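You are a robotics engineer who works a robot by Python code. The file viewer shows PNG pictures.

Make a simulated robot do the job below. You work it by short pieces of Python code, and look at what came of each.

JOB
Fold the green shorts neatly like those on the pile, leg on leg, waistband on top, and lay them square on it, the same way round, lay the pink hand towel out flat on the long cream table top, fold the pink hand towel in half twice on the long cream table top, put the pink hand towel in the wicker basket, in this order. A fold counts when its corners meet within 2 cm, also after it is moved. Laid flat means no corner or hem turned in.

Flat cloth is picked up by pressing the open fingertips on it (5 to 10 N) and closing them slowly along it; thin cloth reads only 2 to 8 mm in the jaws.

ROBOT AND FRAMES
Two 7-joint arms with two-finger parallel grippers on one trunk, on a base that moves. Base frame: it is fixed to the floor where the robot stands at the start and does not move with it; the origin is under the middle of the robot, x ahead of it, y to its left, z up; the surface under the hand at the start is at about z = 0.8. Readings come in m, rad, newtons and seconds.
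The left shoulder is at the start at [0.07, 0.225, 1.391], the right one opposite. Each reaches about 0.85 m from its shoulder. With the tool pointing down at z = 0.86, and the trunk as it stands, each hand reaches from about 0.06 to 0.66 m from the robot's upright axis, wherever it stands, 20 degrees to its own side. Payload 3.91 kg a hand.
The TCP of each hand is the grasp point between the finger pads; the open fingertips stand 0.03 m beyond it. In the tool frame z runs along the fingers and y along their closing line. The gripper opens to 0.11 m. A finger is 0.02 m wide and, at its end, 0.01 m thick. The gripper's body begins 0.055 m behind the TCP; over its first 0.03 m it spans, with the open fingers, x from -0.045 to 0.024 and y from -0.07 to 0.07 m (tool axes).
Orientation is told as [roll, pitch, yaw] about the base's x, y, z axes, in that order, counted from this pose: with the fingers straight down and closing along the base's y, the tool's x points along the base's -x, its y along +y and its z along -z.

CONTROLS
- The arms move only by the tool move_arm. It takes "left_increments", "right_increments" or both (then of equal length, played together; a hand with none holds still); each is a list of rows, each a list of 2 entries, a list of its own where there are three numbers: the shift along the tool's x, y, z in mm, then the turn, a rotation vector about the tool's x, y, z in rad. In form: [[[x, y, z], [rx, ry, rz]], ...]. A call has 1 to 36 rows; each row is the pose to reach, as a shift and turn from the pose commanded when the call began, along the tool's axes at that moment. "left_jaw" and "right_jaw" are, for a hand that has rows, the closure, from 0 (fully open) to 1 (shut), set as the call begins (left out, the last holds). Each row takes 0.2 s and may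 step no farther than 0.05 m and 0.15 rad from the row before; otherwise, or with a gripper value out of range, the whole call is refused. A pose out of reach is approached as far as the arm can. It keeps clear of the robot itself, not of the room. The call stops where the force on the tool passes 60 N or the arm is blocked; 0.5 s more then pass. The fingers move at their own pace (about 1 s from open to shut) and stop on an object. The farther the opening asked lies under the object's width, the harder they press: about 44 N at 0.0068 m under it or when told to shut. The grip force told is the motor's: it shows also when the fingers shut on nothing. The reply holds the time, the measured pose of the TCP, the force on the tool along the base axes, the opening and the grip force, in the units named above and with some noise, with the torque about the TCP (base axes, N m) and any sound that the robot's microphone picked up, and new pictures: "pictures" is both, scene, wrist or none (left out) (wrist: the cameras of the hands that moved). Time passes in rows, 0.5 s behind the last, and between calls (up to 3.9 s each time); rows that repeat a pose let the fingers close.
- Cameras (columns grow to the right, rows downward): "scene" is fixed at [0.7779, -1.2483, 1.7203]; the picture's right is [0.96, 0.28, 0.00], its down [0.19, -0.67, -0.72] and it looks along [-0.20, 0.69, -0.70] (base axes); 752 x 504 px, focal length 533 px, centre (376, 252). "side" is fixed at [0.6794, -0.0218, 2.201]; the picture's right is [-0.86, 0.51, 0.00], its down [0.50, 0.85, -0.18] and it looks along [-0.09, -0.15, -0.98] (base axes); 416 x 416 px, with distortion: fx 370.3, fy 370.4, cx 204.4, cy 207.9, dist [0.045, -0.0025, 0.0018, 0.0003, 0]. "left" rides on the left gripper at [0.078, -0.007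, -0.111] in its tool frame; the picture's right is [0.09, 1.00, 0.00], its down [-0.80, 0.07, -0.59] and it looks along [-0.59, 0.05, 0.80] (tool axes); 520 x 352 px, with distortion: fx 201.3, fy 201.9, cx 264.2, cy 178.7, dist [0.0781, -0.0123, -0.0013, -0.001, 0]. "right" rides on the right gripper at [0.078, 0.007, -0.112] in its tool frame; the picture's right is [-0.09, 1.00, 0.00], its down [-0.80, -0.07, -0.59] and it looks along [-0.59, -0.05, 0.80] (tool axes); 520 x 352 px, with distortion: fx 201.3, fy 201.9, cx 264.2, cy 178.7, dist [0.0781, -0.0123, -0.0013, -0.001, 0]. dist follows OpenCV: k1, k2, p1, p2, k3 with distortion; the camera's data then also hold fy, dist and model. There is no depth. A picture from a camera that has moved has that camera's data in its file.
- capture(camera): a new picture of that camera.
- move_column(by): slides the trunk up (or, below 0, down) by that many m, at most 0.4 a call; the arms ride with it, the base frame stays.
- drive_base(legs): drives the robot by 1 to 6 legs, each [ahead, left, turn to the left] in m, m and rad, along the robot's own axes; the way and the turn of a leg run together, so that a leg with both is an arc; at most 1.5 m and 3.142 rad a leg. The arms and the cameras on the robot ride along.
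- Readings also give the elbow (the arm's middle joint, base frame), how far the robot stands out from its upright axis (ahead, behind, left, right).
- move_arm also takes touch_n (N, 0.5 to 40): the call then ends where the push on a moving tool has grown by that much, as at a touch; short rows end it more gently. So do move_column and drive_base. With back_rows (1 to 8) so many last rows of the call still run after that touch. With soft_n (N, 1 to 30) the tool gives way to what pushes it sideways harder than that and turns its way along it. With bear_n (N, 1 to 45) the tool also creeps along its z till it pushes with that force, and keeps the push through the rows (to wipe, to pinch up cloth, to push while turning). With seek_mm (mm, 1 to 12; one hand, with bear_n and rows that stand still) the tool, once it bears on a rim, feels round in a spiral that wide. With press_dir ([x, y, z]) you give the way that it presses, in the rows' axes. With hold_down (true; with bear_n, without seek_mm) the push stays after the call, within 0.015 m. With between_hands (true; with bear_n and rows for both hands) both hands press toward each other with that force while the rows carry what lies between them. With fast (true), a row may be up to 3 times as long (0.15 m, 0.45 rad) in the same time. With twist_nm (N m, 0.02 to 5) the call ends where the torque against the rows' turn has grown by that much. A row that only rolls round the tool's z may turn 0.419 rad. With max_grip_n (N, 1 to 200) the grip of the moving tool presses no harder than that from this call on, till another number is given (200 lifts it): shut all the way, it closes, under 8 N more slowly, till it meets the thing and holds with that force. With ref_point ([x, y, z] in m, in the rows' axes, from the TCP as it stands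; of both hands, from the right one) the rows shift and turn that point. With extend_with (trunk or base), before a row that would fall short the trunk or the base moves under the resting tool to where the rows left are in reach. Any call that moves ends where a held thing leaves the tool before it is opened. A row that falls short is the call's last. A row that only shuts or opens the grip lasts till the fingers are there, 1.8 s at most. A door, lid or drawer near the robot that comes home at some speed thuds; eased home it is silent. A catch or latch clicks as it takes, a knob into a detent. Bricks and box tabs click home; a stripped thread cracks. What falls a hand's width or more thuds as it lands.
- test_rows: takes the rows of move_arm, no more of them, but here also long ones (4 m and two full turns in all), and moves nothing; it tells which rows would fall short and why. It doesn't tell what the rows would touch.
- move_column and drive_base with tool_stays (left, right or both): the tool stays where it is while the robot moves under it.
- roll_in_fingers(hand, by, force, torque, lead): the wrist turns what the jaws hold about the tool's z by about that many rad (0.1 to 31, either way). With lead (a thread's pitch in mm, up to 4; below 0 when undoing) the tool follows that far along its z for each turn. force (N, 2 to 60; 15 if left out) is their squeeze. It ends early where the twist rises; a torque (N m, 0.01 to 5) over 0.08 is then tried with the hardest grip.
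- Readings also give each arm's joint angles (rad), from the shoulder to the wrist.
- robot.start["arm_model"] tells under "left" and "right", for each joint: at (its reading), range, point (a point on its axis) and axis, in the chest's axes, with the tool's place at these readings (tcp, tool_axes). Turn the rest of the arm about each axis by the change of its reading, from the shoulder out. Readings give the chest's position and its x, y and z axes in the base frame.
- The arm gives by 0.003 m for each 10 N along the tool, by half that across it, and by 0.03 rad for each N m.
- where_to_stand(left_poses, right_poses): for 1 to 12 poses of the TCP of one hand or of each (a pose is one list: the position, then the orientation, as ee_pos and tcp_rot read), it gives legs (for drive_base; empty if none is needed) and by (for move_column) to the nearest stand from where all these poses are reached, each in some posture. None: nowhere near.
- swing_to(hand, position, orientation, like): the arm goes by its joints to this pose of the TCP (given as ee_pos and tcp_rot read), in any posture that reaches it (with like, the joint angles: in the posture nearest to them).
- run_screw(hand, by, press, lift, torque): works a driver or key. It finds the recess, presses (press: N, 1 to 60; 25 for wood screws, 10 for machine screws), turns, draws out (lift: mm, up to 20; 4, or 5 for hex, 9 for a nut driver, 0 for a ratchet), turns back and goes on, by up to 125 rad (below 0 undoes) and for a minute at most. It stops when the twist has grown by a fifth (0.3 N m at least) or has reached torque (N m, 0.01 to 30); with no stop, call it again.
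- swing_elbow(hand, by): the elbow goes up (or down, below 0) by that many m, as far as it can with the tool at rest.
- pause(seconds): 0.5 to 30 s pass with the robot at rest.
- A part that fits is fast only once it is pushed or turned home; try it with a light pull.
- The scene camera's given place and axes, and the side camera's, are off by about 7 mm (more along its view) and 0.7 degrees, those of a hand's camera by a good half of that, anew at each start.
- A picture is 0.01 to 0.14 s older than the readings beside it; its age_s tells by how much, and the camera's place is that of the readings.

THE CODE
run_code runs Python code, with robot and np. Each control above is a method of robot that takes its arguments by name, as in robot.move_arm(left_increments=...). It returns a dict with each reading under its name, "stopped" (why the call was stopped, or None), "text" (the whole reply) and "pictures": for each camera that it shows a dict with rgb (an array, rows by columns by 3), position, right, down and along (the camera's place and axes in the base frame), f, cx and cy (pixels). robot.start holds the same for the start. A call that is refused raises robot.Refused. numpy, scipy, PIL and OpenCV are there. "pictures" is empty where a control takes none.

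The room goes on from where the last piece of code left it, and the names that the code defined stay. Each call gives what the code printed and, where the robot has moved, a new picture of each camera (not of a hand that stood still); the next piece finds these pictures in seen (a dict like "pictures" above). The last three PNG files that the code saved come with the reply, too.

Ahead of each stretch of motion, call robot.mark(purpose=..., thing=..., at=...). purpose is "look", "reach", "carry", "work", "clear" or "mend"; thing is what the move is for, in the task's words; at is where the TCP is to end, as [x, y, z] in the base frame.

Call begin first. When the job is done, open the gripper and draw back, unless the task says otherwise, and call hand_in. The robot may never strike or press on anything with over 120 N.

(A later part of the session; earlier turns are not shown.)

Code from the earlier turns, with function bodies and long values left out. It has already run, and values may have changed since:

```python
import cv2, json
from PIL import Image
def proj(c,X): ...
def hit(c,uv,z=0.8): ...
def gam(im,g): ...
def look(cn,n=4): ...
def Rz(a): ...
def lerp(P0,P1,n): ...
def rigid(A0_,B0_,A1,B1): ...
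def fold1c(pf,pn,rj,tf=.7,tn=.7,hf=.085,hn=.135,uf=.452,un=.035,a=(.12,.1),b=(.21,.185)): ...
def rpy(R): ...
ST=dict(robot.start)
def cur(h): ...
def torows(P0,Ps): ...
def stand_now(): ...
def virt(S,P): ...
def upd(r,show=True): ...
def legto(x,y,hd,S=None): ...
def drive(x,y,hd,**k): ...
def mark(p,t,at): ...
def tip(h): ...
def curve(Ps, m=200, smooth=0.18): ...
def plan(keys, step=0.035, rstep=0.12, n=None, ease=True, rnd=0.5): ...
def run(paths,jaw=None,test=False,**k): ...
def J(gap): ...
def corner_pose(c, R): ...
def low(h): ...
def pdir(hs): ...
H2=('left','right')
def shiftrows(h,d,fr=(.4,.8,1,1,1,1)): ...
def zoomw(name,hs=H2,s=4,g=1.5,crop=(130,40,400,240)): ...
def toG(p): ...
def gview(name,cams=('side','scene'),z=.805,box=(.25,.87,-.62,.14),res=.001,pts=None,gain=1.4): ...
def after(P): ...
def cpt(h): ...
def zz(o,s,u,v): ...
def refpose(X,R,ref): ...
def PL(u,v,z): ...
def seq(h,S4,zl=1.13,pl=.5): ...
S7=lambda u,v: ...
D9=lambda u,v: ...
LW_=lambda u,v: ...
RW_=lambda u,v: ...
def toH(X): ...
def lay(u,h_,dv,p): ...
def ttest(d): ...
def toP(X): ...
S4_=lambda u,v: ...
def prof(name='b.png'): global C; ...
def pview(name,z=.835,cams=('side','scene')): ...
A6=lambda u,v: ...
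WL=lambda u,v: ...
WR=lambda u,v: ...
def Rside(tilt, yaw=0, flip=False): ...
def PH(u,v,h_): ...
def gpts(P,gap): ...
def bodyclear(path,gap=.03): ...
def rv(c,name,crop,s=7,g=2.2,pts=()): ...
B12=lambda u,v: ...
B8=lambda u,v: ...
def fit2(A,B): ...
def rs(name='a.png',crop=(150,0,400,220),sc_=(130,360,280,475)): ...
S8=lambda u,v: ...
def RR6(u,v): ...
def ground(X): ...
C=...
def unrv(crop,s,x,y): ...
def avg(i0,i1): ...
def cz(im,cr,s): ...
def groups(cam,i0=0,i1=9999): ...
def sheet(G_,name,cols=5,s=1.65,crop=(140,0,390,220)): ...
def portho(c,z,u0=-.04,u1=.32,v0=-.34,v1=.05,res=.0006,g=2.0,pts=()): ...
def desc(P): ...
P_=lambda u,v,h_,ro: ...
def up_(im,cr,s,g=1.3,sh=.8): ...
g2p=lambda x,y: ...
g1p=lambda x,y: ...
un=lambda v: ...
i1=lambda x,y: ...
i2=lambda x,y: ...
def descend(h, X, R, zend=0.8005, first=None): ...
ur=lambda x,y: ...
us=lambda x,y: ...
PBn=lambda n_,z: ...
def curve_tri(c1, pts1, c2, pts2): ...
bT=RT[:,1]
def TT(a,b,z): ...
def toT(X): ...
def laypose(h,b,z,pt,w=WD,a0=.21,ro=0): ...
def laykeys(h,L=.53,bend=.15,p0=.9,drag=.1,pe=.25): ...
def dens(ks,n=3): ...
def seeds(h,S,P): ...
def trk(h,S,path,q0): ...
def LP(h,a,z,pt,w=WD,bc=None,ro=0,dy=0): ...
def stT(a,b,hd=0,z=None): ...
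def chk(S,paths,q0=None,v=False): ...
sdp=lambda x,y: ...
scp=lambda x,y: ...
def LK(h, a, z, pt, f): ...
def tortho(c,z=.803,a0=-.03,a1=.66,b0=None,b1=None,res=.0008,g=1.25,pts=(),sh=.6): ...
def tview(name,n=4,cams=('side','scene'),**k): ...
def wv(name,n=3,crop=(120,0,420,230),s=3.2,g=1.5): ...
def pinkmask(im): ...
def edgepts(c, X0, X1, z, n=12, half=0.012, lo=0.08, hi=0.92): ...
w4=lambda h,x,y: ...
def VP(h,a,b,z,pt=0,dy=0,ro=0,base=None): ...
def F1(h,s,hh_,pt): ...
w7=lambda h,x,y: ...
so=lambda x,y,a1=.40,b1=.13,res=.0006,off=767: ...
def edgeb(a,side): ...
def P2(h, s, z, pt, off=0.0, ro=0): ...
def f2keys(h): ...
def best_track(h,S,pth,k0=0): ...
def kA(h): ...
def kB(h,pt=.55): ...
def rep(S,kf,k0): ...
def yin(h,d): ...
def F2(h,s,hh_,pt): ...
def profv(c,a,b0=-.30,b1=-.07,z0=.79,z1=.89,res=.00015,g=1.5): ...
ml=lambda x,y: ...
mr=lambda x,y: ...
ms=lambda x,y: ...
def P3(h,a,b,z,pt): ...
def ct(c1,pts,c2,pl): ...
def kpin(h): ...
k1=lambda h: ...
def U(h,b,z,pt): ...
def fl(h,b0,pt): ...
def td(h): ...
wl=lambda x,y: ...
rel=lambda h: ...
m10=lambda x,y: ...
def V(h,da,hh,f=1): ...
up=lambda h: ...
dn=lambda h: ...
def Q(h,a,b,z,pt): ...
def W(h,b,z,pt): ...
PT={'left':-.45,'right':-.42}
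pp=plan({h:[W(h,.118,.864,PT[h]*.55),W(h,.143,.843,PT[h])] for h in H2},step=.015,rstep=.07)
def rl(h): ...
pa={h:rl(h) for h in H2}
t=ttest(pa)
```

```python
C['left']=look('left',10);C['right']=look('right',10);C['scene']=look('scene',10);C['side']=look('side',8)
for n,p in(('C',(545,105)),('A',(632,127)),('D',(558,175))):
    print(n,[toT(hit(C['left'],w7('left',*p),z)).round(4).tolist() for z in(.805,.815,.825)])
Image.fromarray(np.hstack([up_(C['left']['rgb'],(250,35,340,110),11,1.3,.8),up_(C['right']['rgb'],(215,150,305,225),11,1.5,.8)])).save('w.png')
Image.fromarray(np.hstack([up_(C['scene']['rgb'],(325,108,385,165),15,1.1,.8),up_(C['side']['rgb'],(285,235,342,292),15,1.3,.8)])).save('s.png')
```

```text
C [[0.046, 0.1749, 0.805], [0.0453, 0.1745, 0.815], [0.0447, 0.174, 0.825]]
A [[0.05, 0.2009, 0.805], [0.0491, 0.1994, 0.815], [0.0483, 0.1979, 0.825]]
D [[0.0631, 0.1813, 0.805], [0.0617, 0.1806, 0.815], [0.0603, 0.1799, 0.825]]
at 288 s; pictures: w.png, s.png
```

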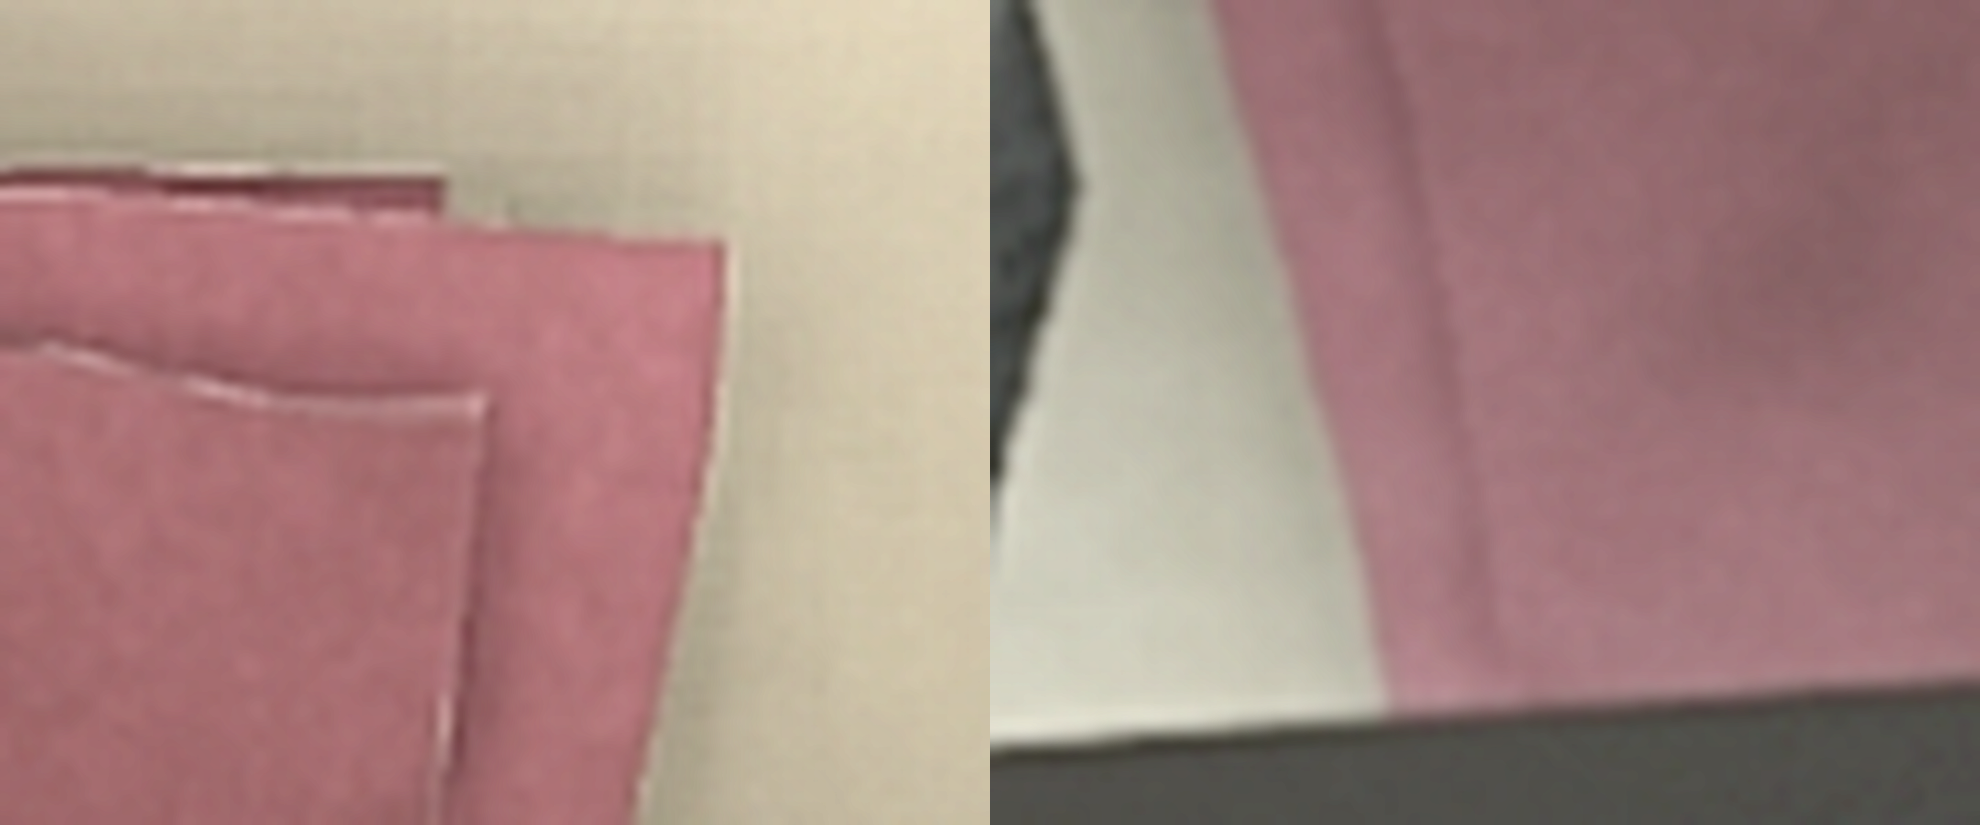

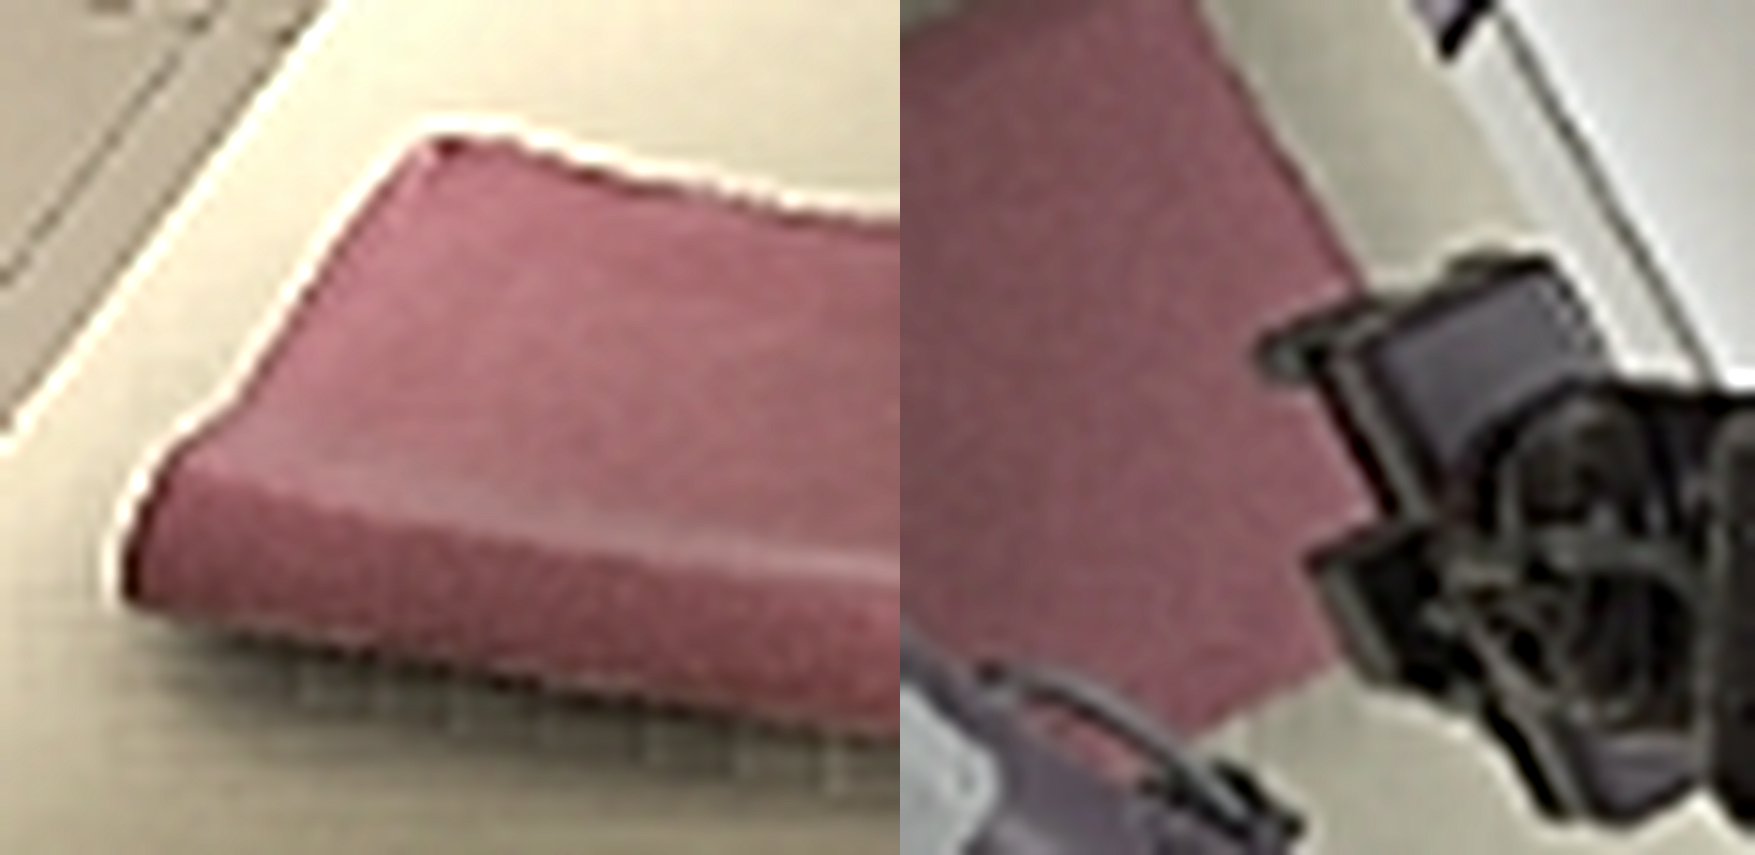

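```python
S=stand_now()
pp=plan({'left':[P3('left',.03,.135,.885,0),P3('left',-.012,.11,.84,0)]},step=.03)
pp2={'left':pp['left'],'right':[cur('right')]*len(pp['left'])}
t=ttest(pp);print(t,chk(S,pp2))
if t.startswith('every'):
    mark('look','pink hand towel',pp['left'][-1][0])
    run(pp)
    C['left']=look('left',12)
    Image.fromarray(up_(C['left']['rgb'],(150,135,390,215),7.5,1.4,.8)).save('w.png')
    Image.fromarray(tortho(look('side',6),z=.815,a0=0,a1=.38,b0=-.06,b1=.26,res=.0004)).save('t.png')
```

```text
every row is in reach ({'left': 0.0, 'right': 0.0}, array([0.063, 0.073]), {'left': 0.25, 'right': 0.25})
t 289.9 stopped: None base [0.1121, -0.1232, 0.915] chest z 1.3354
  left [0.2273, 0.111, 0.8697] [-0.002, 0.0, -0.086] F [1.2, 0.3, 0.0] gap 0.0703 0.1 q [1.311, 0.302, -2.103, 2.007, -1.101, -0.476, 2.224]
  right [0.5093, 0.1519, 0.9425] [0.072, -0.005, 3.06] F [1.6, 0.7, -2.1] gap 0.0699 0.0 q [1.58, 0.534, -2.011, 1.641, -1.194, 0.014, 0.532]
  >> ["left joints allow a turn about the tool's z of: [5.411, -0.873]"]
at 290 s; pictures: scene, left, side, w.png, t.png
```

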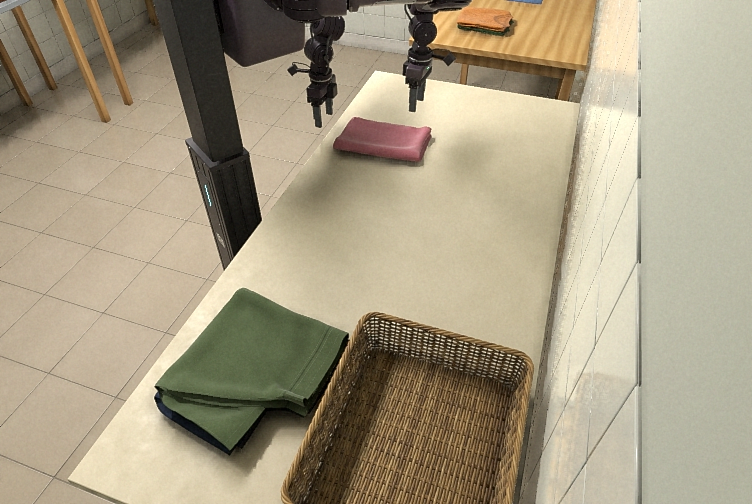

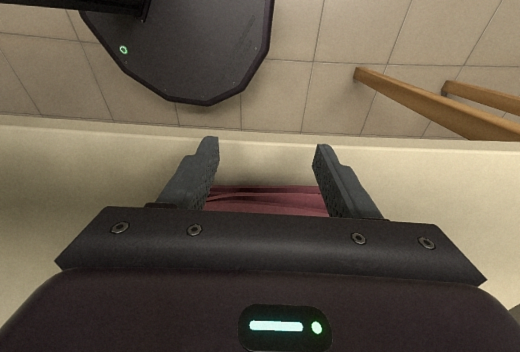

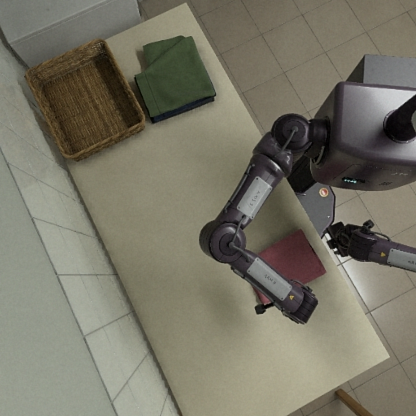

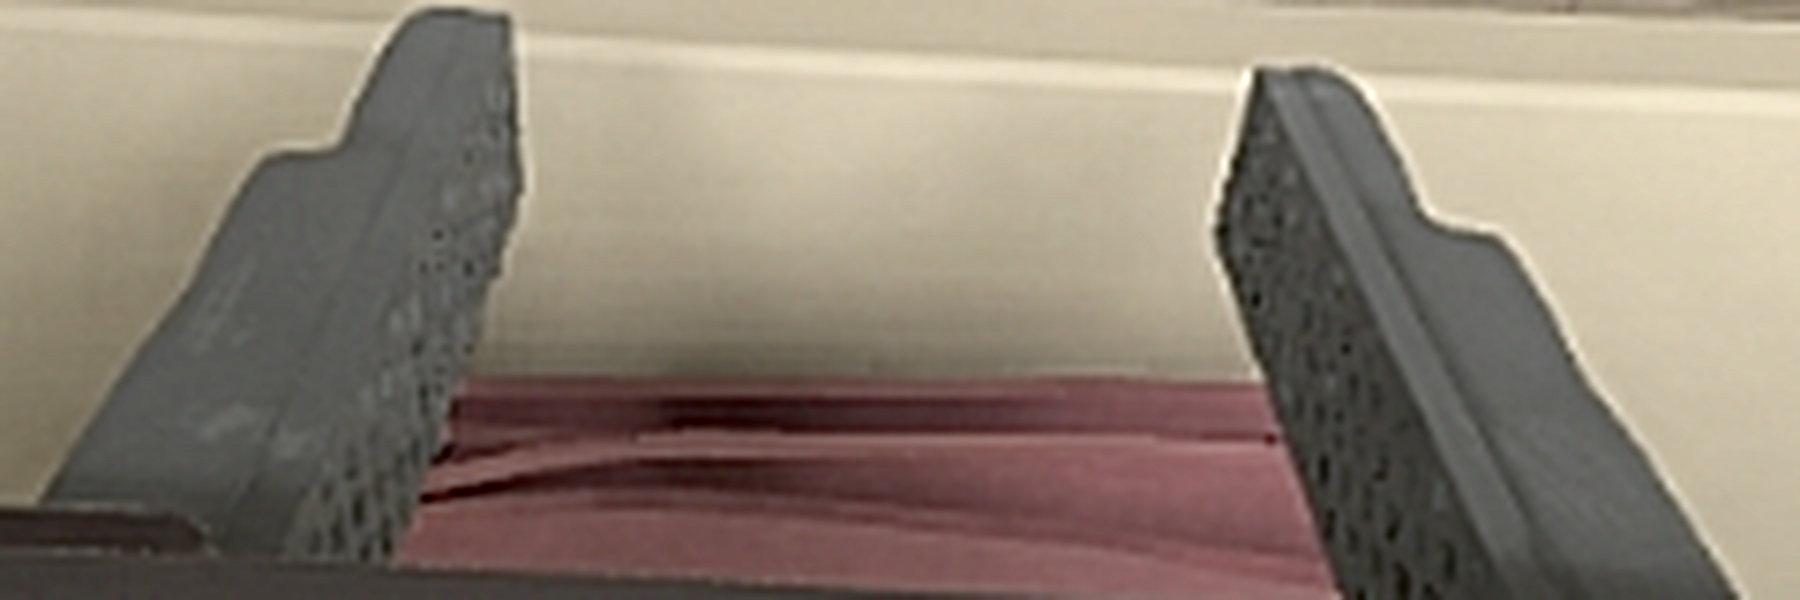

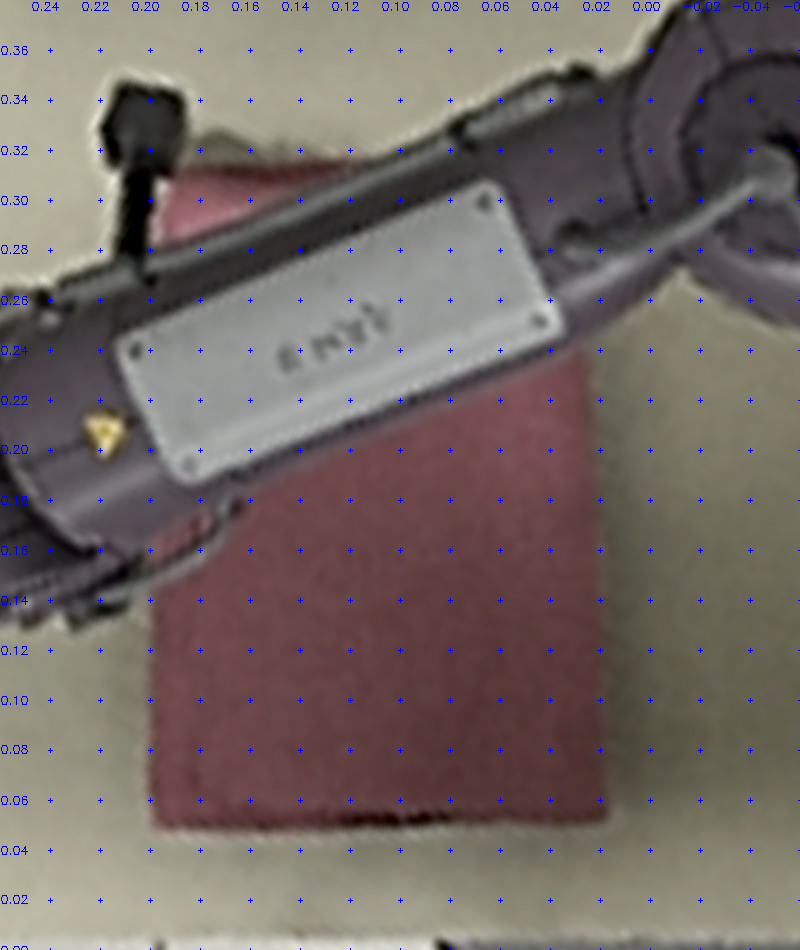

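```python
run({'left':[cur('left')]},jaw={'left':J(.034)})
C['left']=look('left',14)
Image.fromarray(up_(C['left']['rgb'],(150,165,390,220),7.5,1.4,.8)).save('w.png')
def sideview(c,a=.053,b0=0,b1=.215,z0=.79,z1=.85,res=.00012,g=1.4):
    vs=np.arange(b0,b1,res);zs=np.arange(z1,z0,-res);Z,Vv=np.meshgrid(zs,vs,indexing='ij')
    X=TT(a,0,0)+Vv[...,None]*bT+Z[...,None]*np.array([0,0,1.])
    uv=np.array(proj(c,X.reshape(-1,3))).reshape(len(zs),len(vs),2).astype(np.float32)
    im=cv2.remap(gam(c['rgb'],g),uv[...,0],uv[...,1],cv2.INTER_CUBIC);im=cv2.addWeighted(im,1.7,cv2.GaussianBlur(im,(0,0),.0015/res),-.7,0)
    for v in np.arange(np.ceil(b0/.01)*.01,b1,.01):
        for z in np.arange(z0,z1,.01): cv2.drawMarker(im,(int((v-b0)/res),int((z1-z)/res)),(0,0,255),cv2.MARKER_CROSS,5,1)
        cv2.putText(im,'%.2f'%v,(int((v-b0)/res)-14,10),0,.4,(0,0,255),1)
    for z in np.arange(z0,z1,.01): cv2.putText(im,'%.2f'%z,(0,int((z1-z)/res)),0,.4,(0,0,255),1)
    return im
Image.fromarray(sideview(C['left'])).save('t.png')
```

```text
t 290.8 stopped: None base [0.1121, -0.1232, 0.915] chest z 1.3354
  left [0.2274, 0.1111, 0.8692] [0.005, 0.004, -0.084] F [0.9, 0.4, 0.1] gap 0.0343 0.1 q [1.311, 0.293, -2.103, 2.002, -1.11, -0.48, 2.234]
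  right [0.5092, 0.1519, 0.9425] [0.072, -0.005, 3.06] F [1.6, 0.7, -2.1] gap 0.0699 0.0 q [1.58, 0.534, -2.011, 1.641, -1.194, 0.014, 0.532]
  >> ["left joints allow a turn about the tool's z of: [5.411, -0.873]"]
at 291 s; pictures: scene, left, side, w.png, t.png
```

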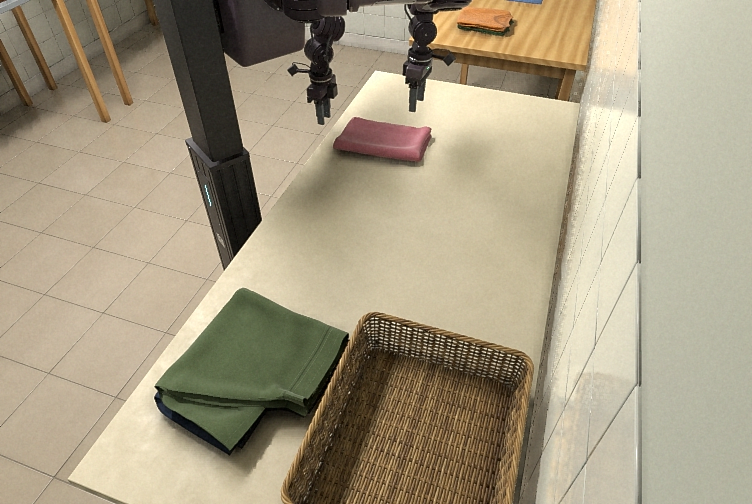

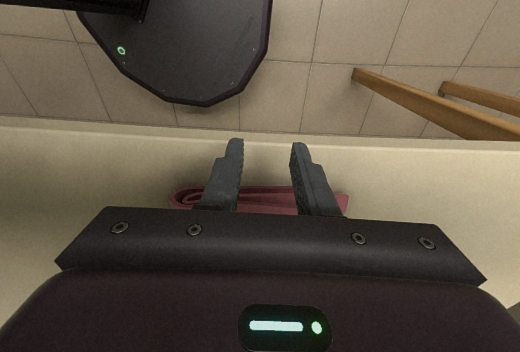

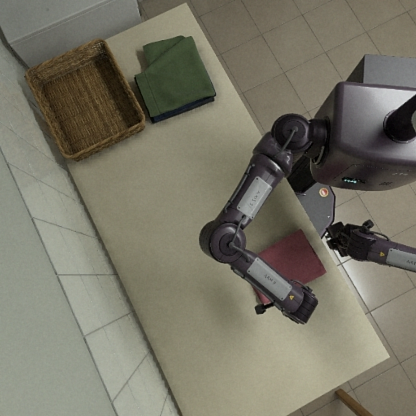

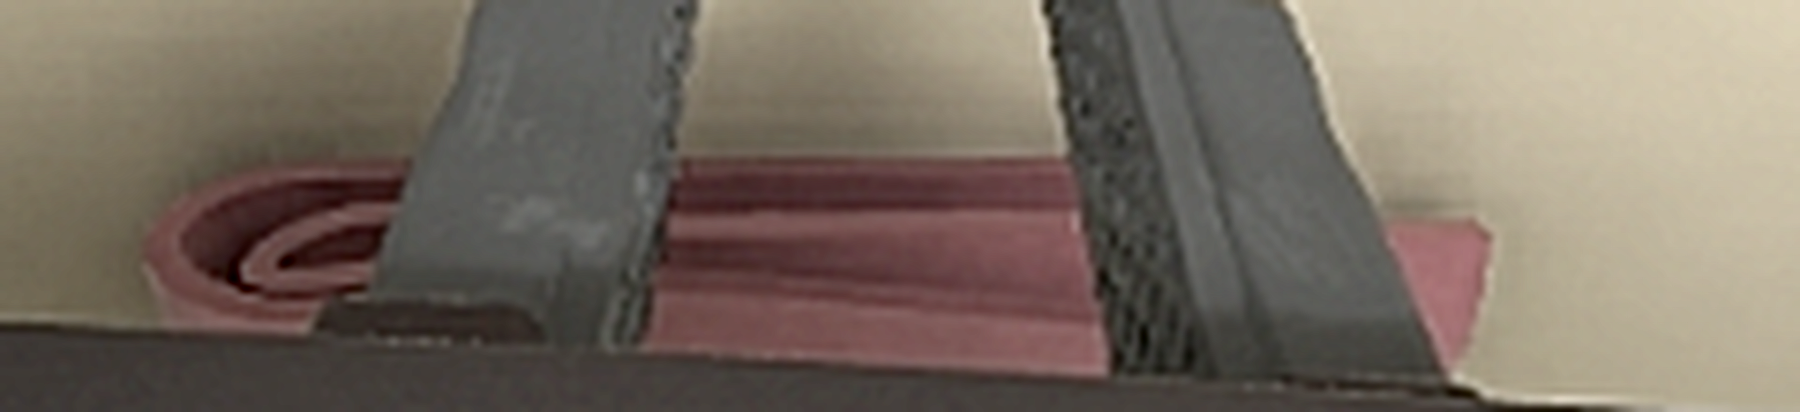

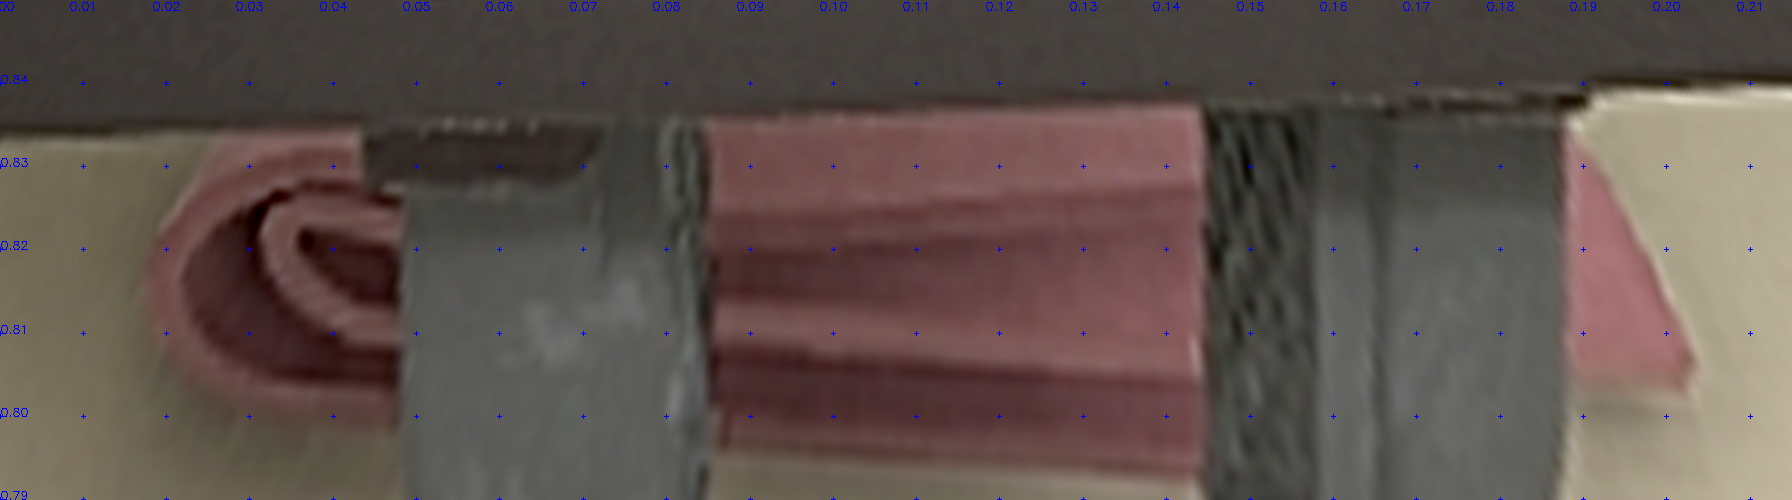

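```python
C['right']=look('right',8)
Image.fromarray(tortho(C['right'],z=.82,a0=0.16,a1=.33,b0=.14,b1=.23,res=.0002,g=1.5,sh=1.0)).save('t.png')
for p in[(1283,250),(1285,320),(1295,400),(1320,500),(1350,620)]:print('A',[toT(hit(C['right'],w7('right',*p),z)).round(4).tolist() for z in(.813,)])
for p in[(1307,250),(1330,320),(1355,400),(1372,500),(1390,620)]:print('D',[toT(hit(C['right'],w7('right',*p),z)).round(4).tolist() for z in(.824,)])
```

```text
A [[0.2901, 0.1966, 0.813]]
A [[0.2684, 0.201, 0.813]]
A [[0.2396, 0.2039, 0.813]]
A [[0.1955, 0.2032, 0.813]]
A [[0.1282, 0.202, 0.813]]
D [[0.2918, 0.1881, 0.824]]
D [[0.2701, 0.1851, 0.824]]
D [[0.2415, 0.1816, 0.824]]
D [[0.1993, 0.1817, 0.824]]
D [[0.1351, 0.1829, 0.824]]
at 291 s; pictures: t.png
```

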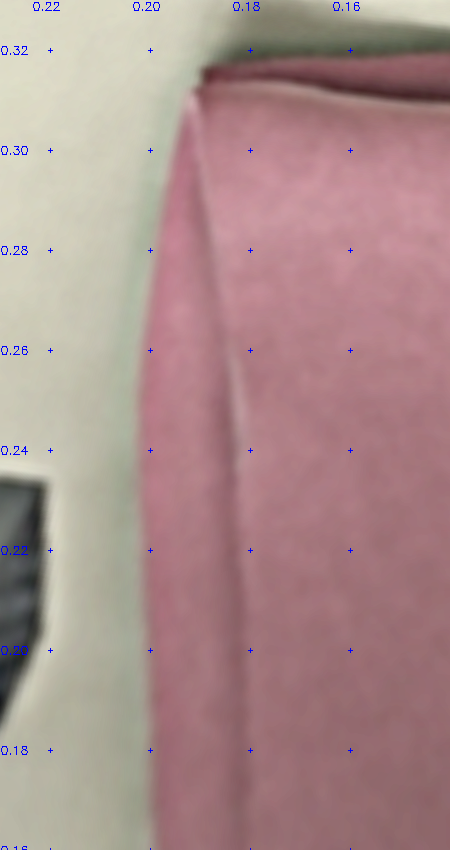

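```python
ks={'left':[P3('left',.04,.17,.865,-.12),P3('left',.085,.1955,.845,-.25),P3('left',.085,.1955,.822,-.25),P3('left',.085,.1955,.807,-.25)],
    'right':[P3('right',.255,.185,.885,-.15),P3('right',.242,.1985,.85,-.25),P3('right',.242,.1985,.822,-.25),P3('right',.242,.1985,.807,-.25)]}
pp=plan({h:ks[h][:3] for h in H2},step=.028,rnd=.35)
for h in H2: pp[h]+=lerp(ks[h][2],ks[h][3],4)[1:]+[ks[h][3]]
t=ttest(pp);print(t,len(pp['left']),chk(S,pp))
if t.startswith('every'):
    mark('mend','pink hand towel',pp['right'][-1][0])
    run(pp,jaw={h:J(.032) for h in H2})
    for h in H2: print(h,[toT(tip(h)+s*yin(h,bT)*.016).round(4) for s in(-1,1)],ST[h+'_mean force'])
    wv('w.png',5,crop=(190,70,340,200),s=6.3)
```

```text
every row is in reach 13 ({'left': 0.0, 'right': 0.0}, array([0.047, 0.078]), {'left': 0.28, 'right': 0.18})
t 293.7 stopped: None base [0.1121, -0.1232, 0.915] chest z 1.3347
  left [0.3304, 0.1974, 0.8377] [-0.255, -0.007, -0.08] F [2.1, 2.2, 2.0] gap 0.0314 0.1 q [1.306, 0.257, -2.035, 1.438, -0.958, 0.058, 1.756]
  right [0.4876, 0.193, 0.8379] [0.248, 0.0, 3.06] F [0.4, -0.5, 4.7] gap 0.0321 1.0 q [1.351, 0.105, -2.138, 1.011, -1.18, 0.202, 0.4]
  >> ["left joints allow a turn about the tool's z of: [5.061, -1.571]", "right joints allow a turn about the tool's z of: [2.793, -3.665]"]
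left [array([0.0845, 0.1795, 0.8127]), array([0.0853, 0.2105, 0.8046])] [0.89, 0.49, 0.05]
right [array([0.2415, 0.1843, 0.8127]), array([0.2423, 0.2153, 0.8049])] [1.58, 0.72, -2.07]
at 294 s; pictures: scene, right, left, side, w.png
```

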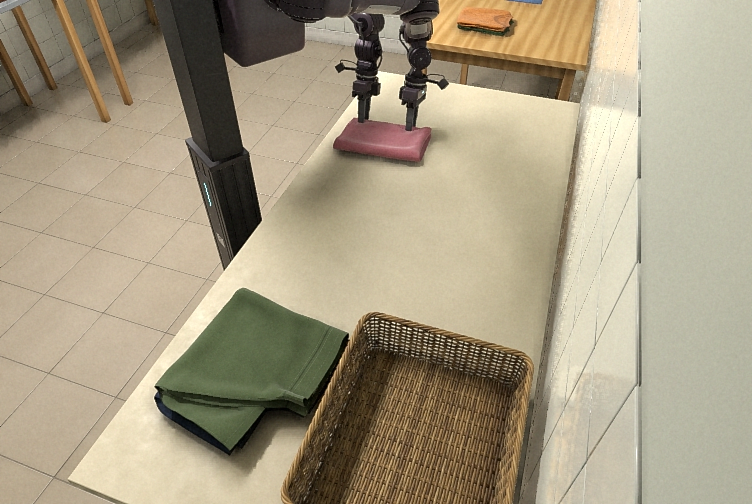

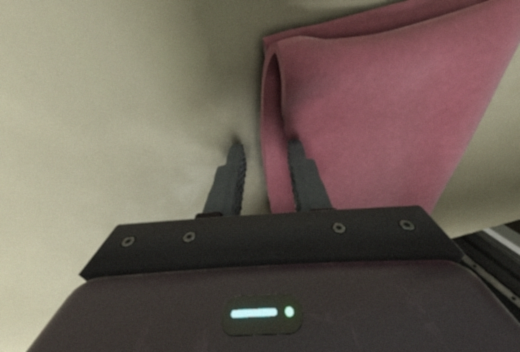

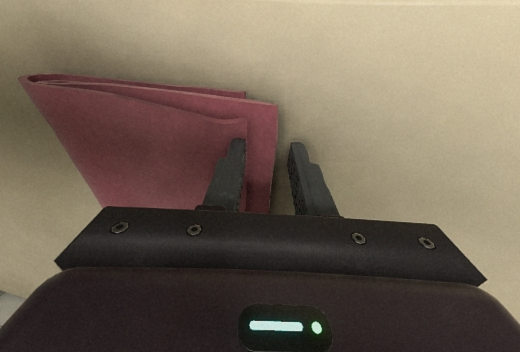

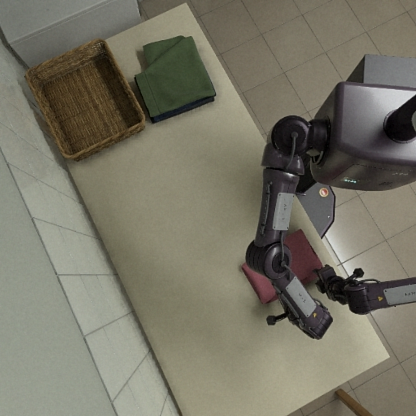

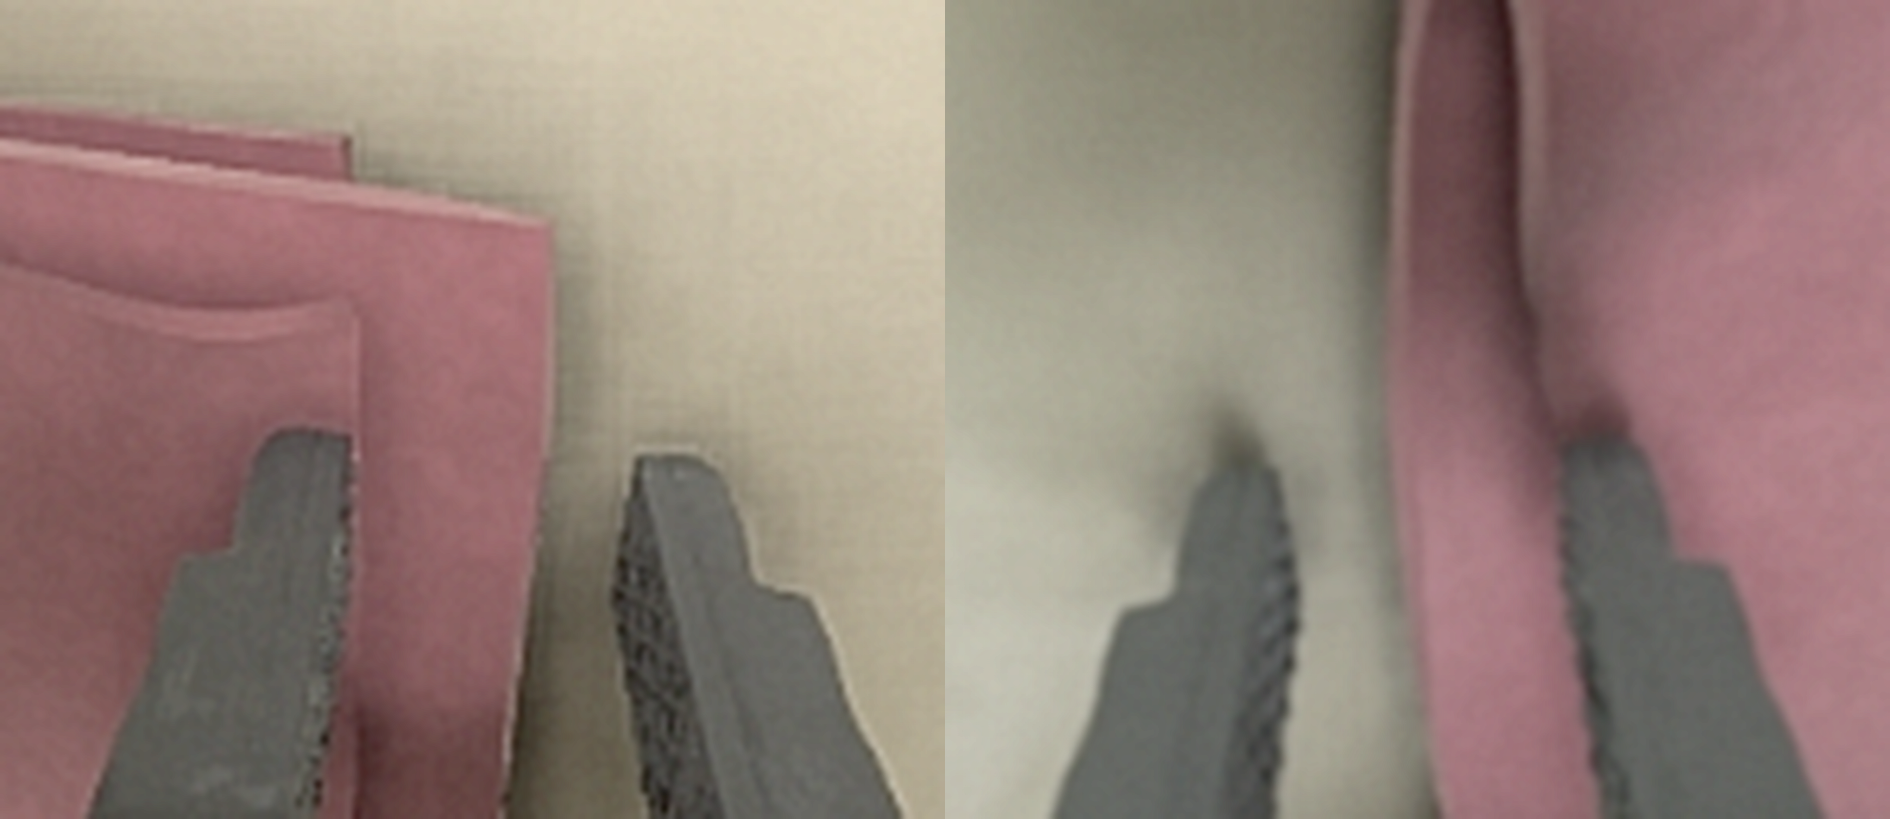

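```python
mark('mend','pink hand towel',cur('right')[0]-.014*bT)
run({h:shiftrows(h,yin(h,-bT)*.0143,fr=(.7,1,1,1)) for h in H2},jaw={h:1 for h in H2})
for h in H2: print(h,toT(tip(h)).round(4))
wv('w.png',5,crop=(190,50,340,200),s=6.3)
```

```text
t 294.6 stopped: None base [0.1121, -0.1232, 0.915] chest z 1.3346
  left [0.3296, 0.184, 0.8404] [-0.255, -0.005, -0.08] F [1.1, 1.4, -0.9] gap 0.0 31.1 q [1.3, 0.253, -2.025, 1.471, -0.965, 0.033, 1.787]
  right [0.4869, 0.1787, 0.8403] [0.251, 0.0, 3.06] F [1.4, 0.3, 2.3] gap 0.0027 43.9 q [1.363, 0.159, -2.126, 1.101, -1.182, 0.169, 0.426]
  >> ["left joints allow a turn about the tool's z of: [5.061, -1.396]", "right joints allow a turn about the tool's z of: [2.793, -3.665]"]
left [0.0848 0.1816 0.8114]
right [0.242  0.1854 0.8112]
at 295 s; pictures: scene, right, left, side, w.png
```

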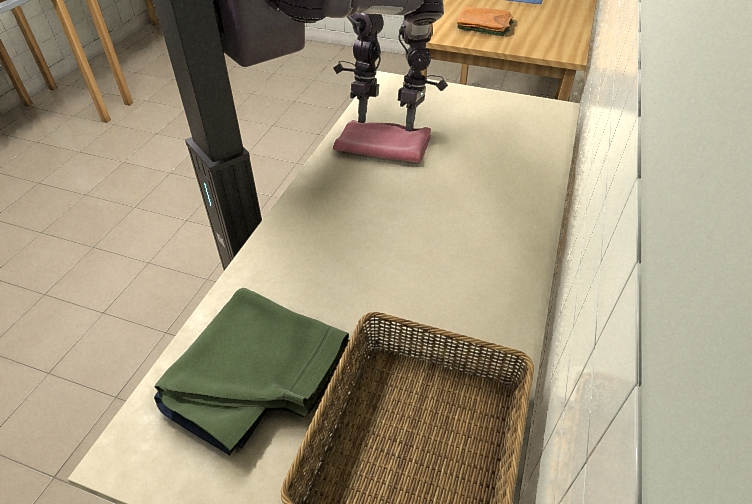

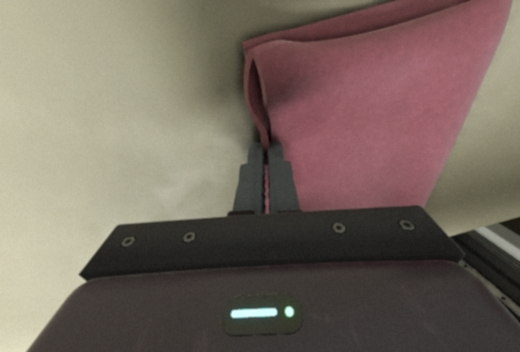

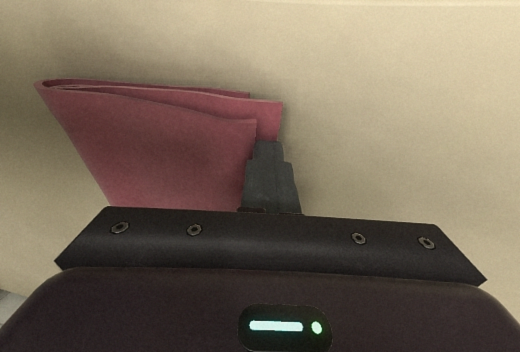

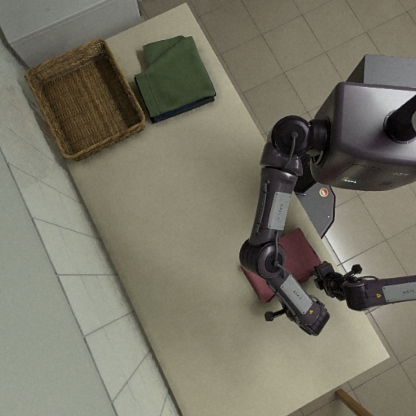

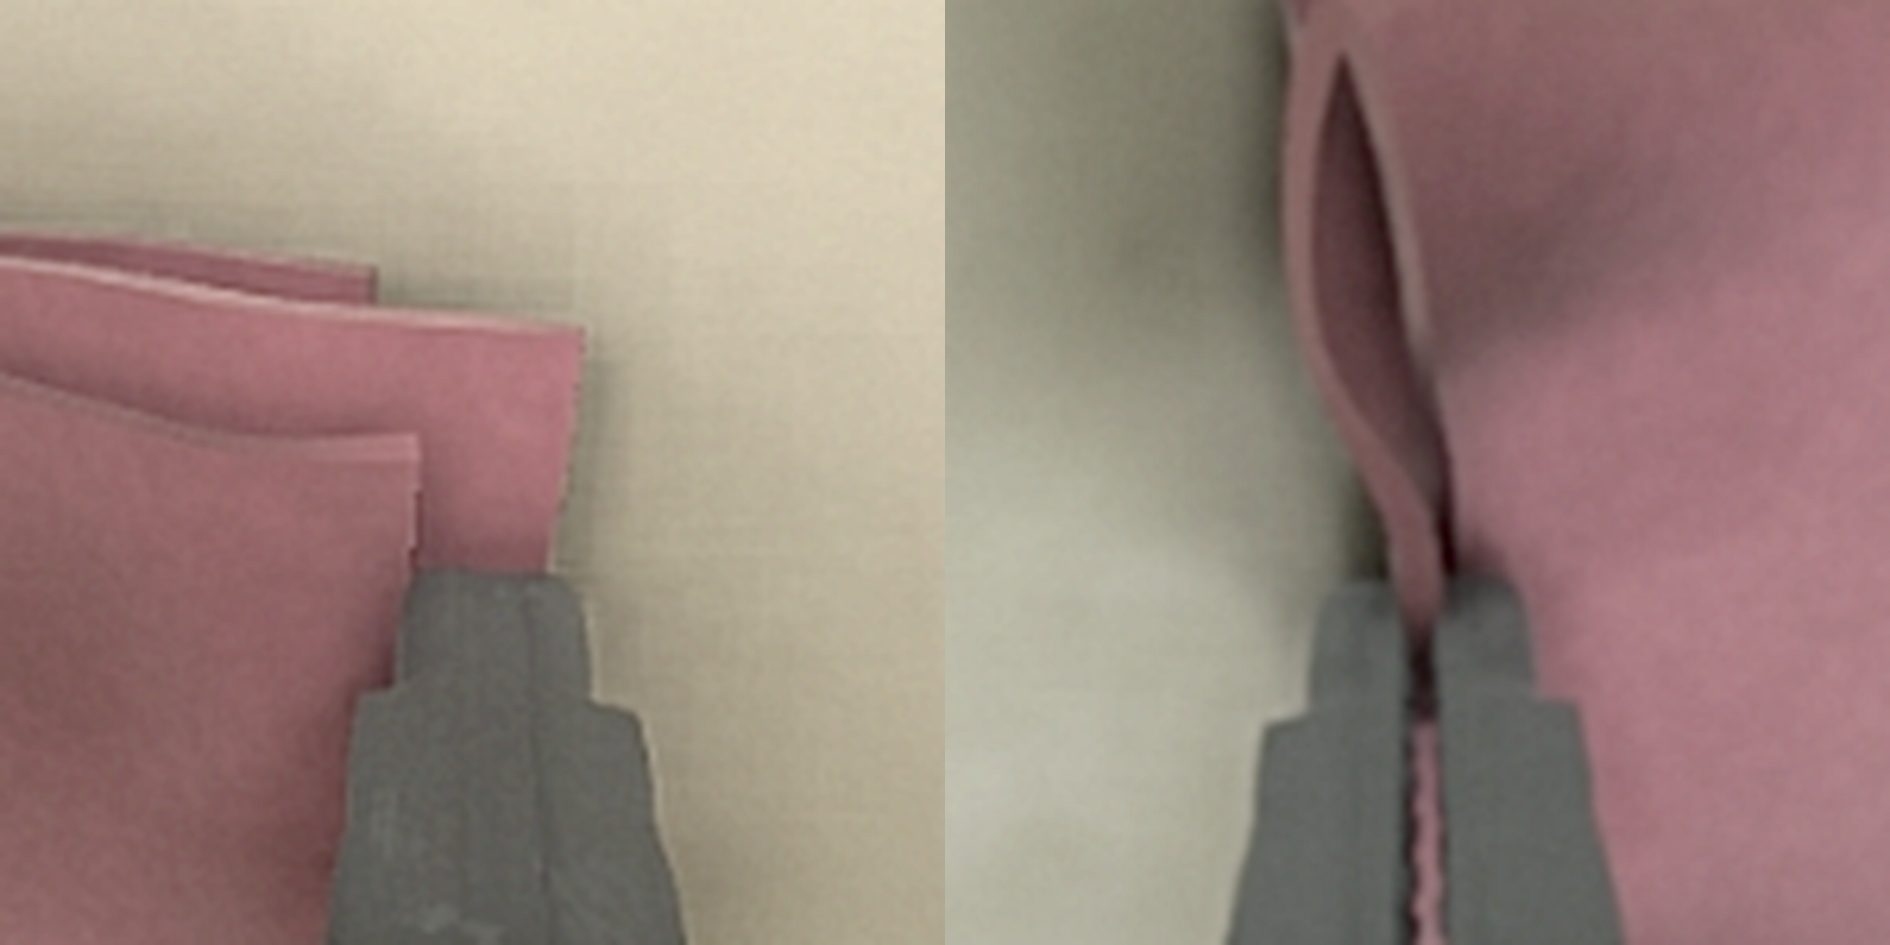

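```python
w8=lambda x,y:np.array([190+(x+.5)/6.3-.5,50+(y+.5)/6.3-.5])
for n,p,z in(('C',(375,268),.803),('A',(583,330),.811),('D',(418,445),.82)):
    print(n,toT(hit(C['left'],w8(*p),z)).round(4))
C['left']=look('left',10)
Image.fromarray(up_(C['left']['rgb'],(20,60,320,160),6,1.4,.8)).save('w.png')
C['scene']=look('scene',10)
Image.fromarray(up_(C['scene']['rgb'],(325,108,440,170),14,1.1,.8)).save('s.png')
Image.fromarray(tortho(look('side',6),z=.815,a0=0,a1=.38,b0=-.06,b1=.26,res=.0005)).save('t.png')
```

```text
C [0.0467 0.1645 0.803 ]
A [0.0478 0.1888 0.811 ]
D [0.0584 0.1746 0.82  ]
at 295 s; pictures: w.png, s.png, t.png
```

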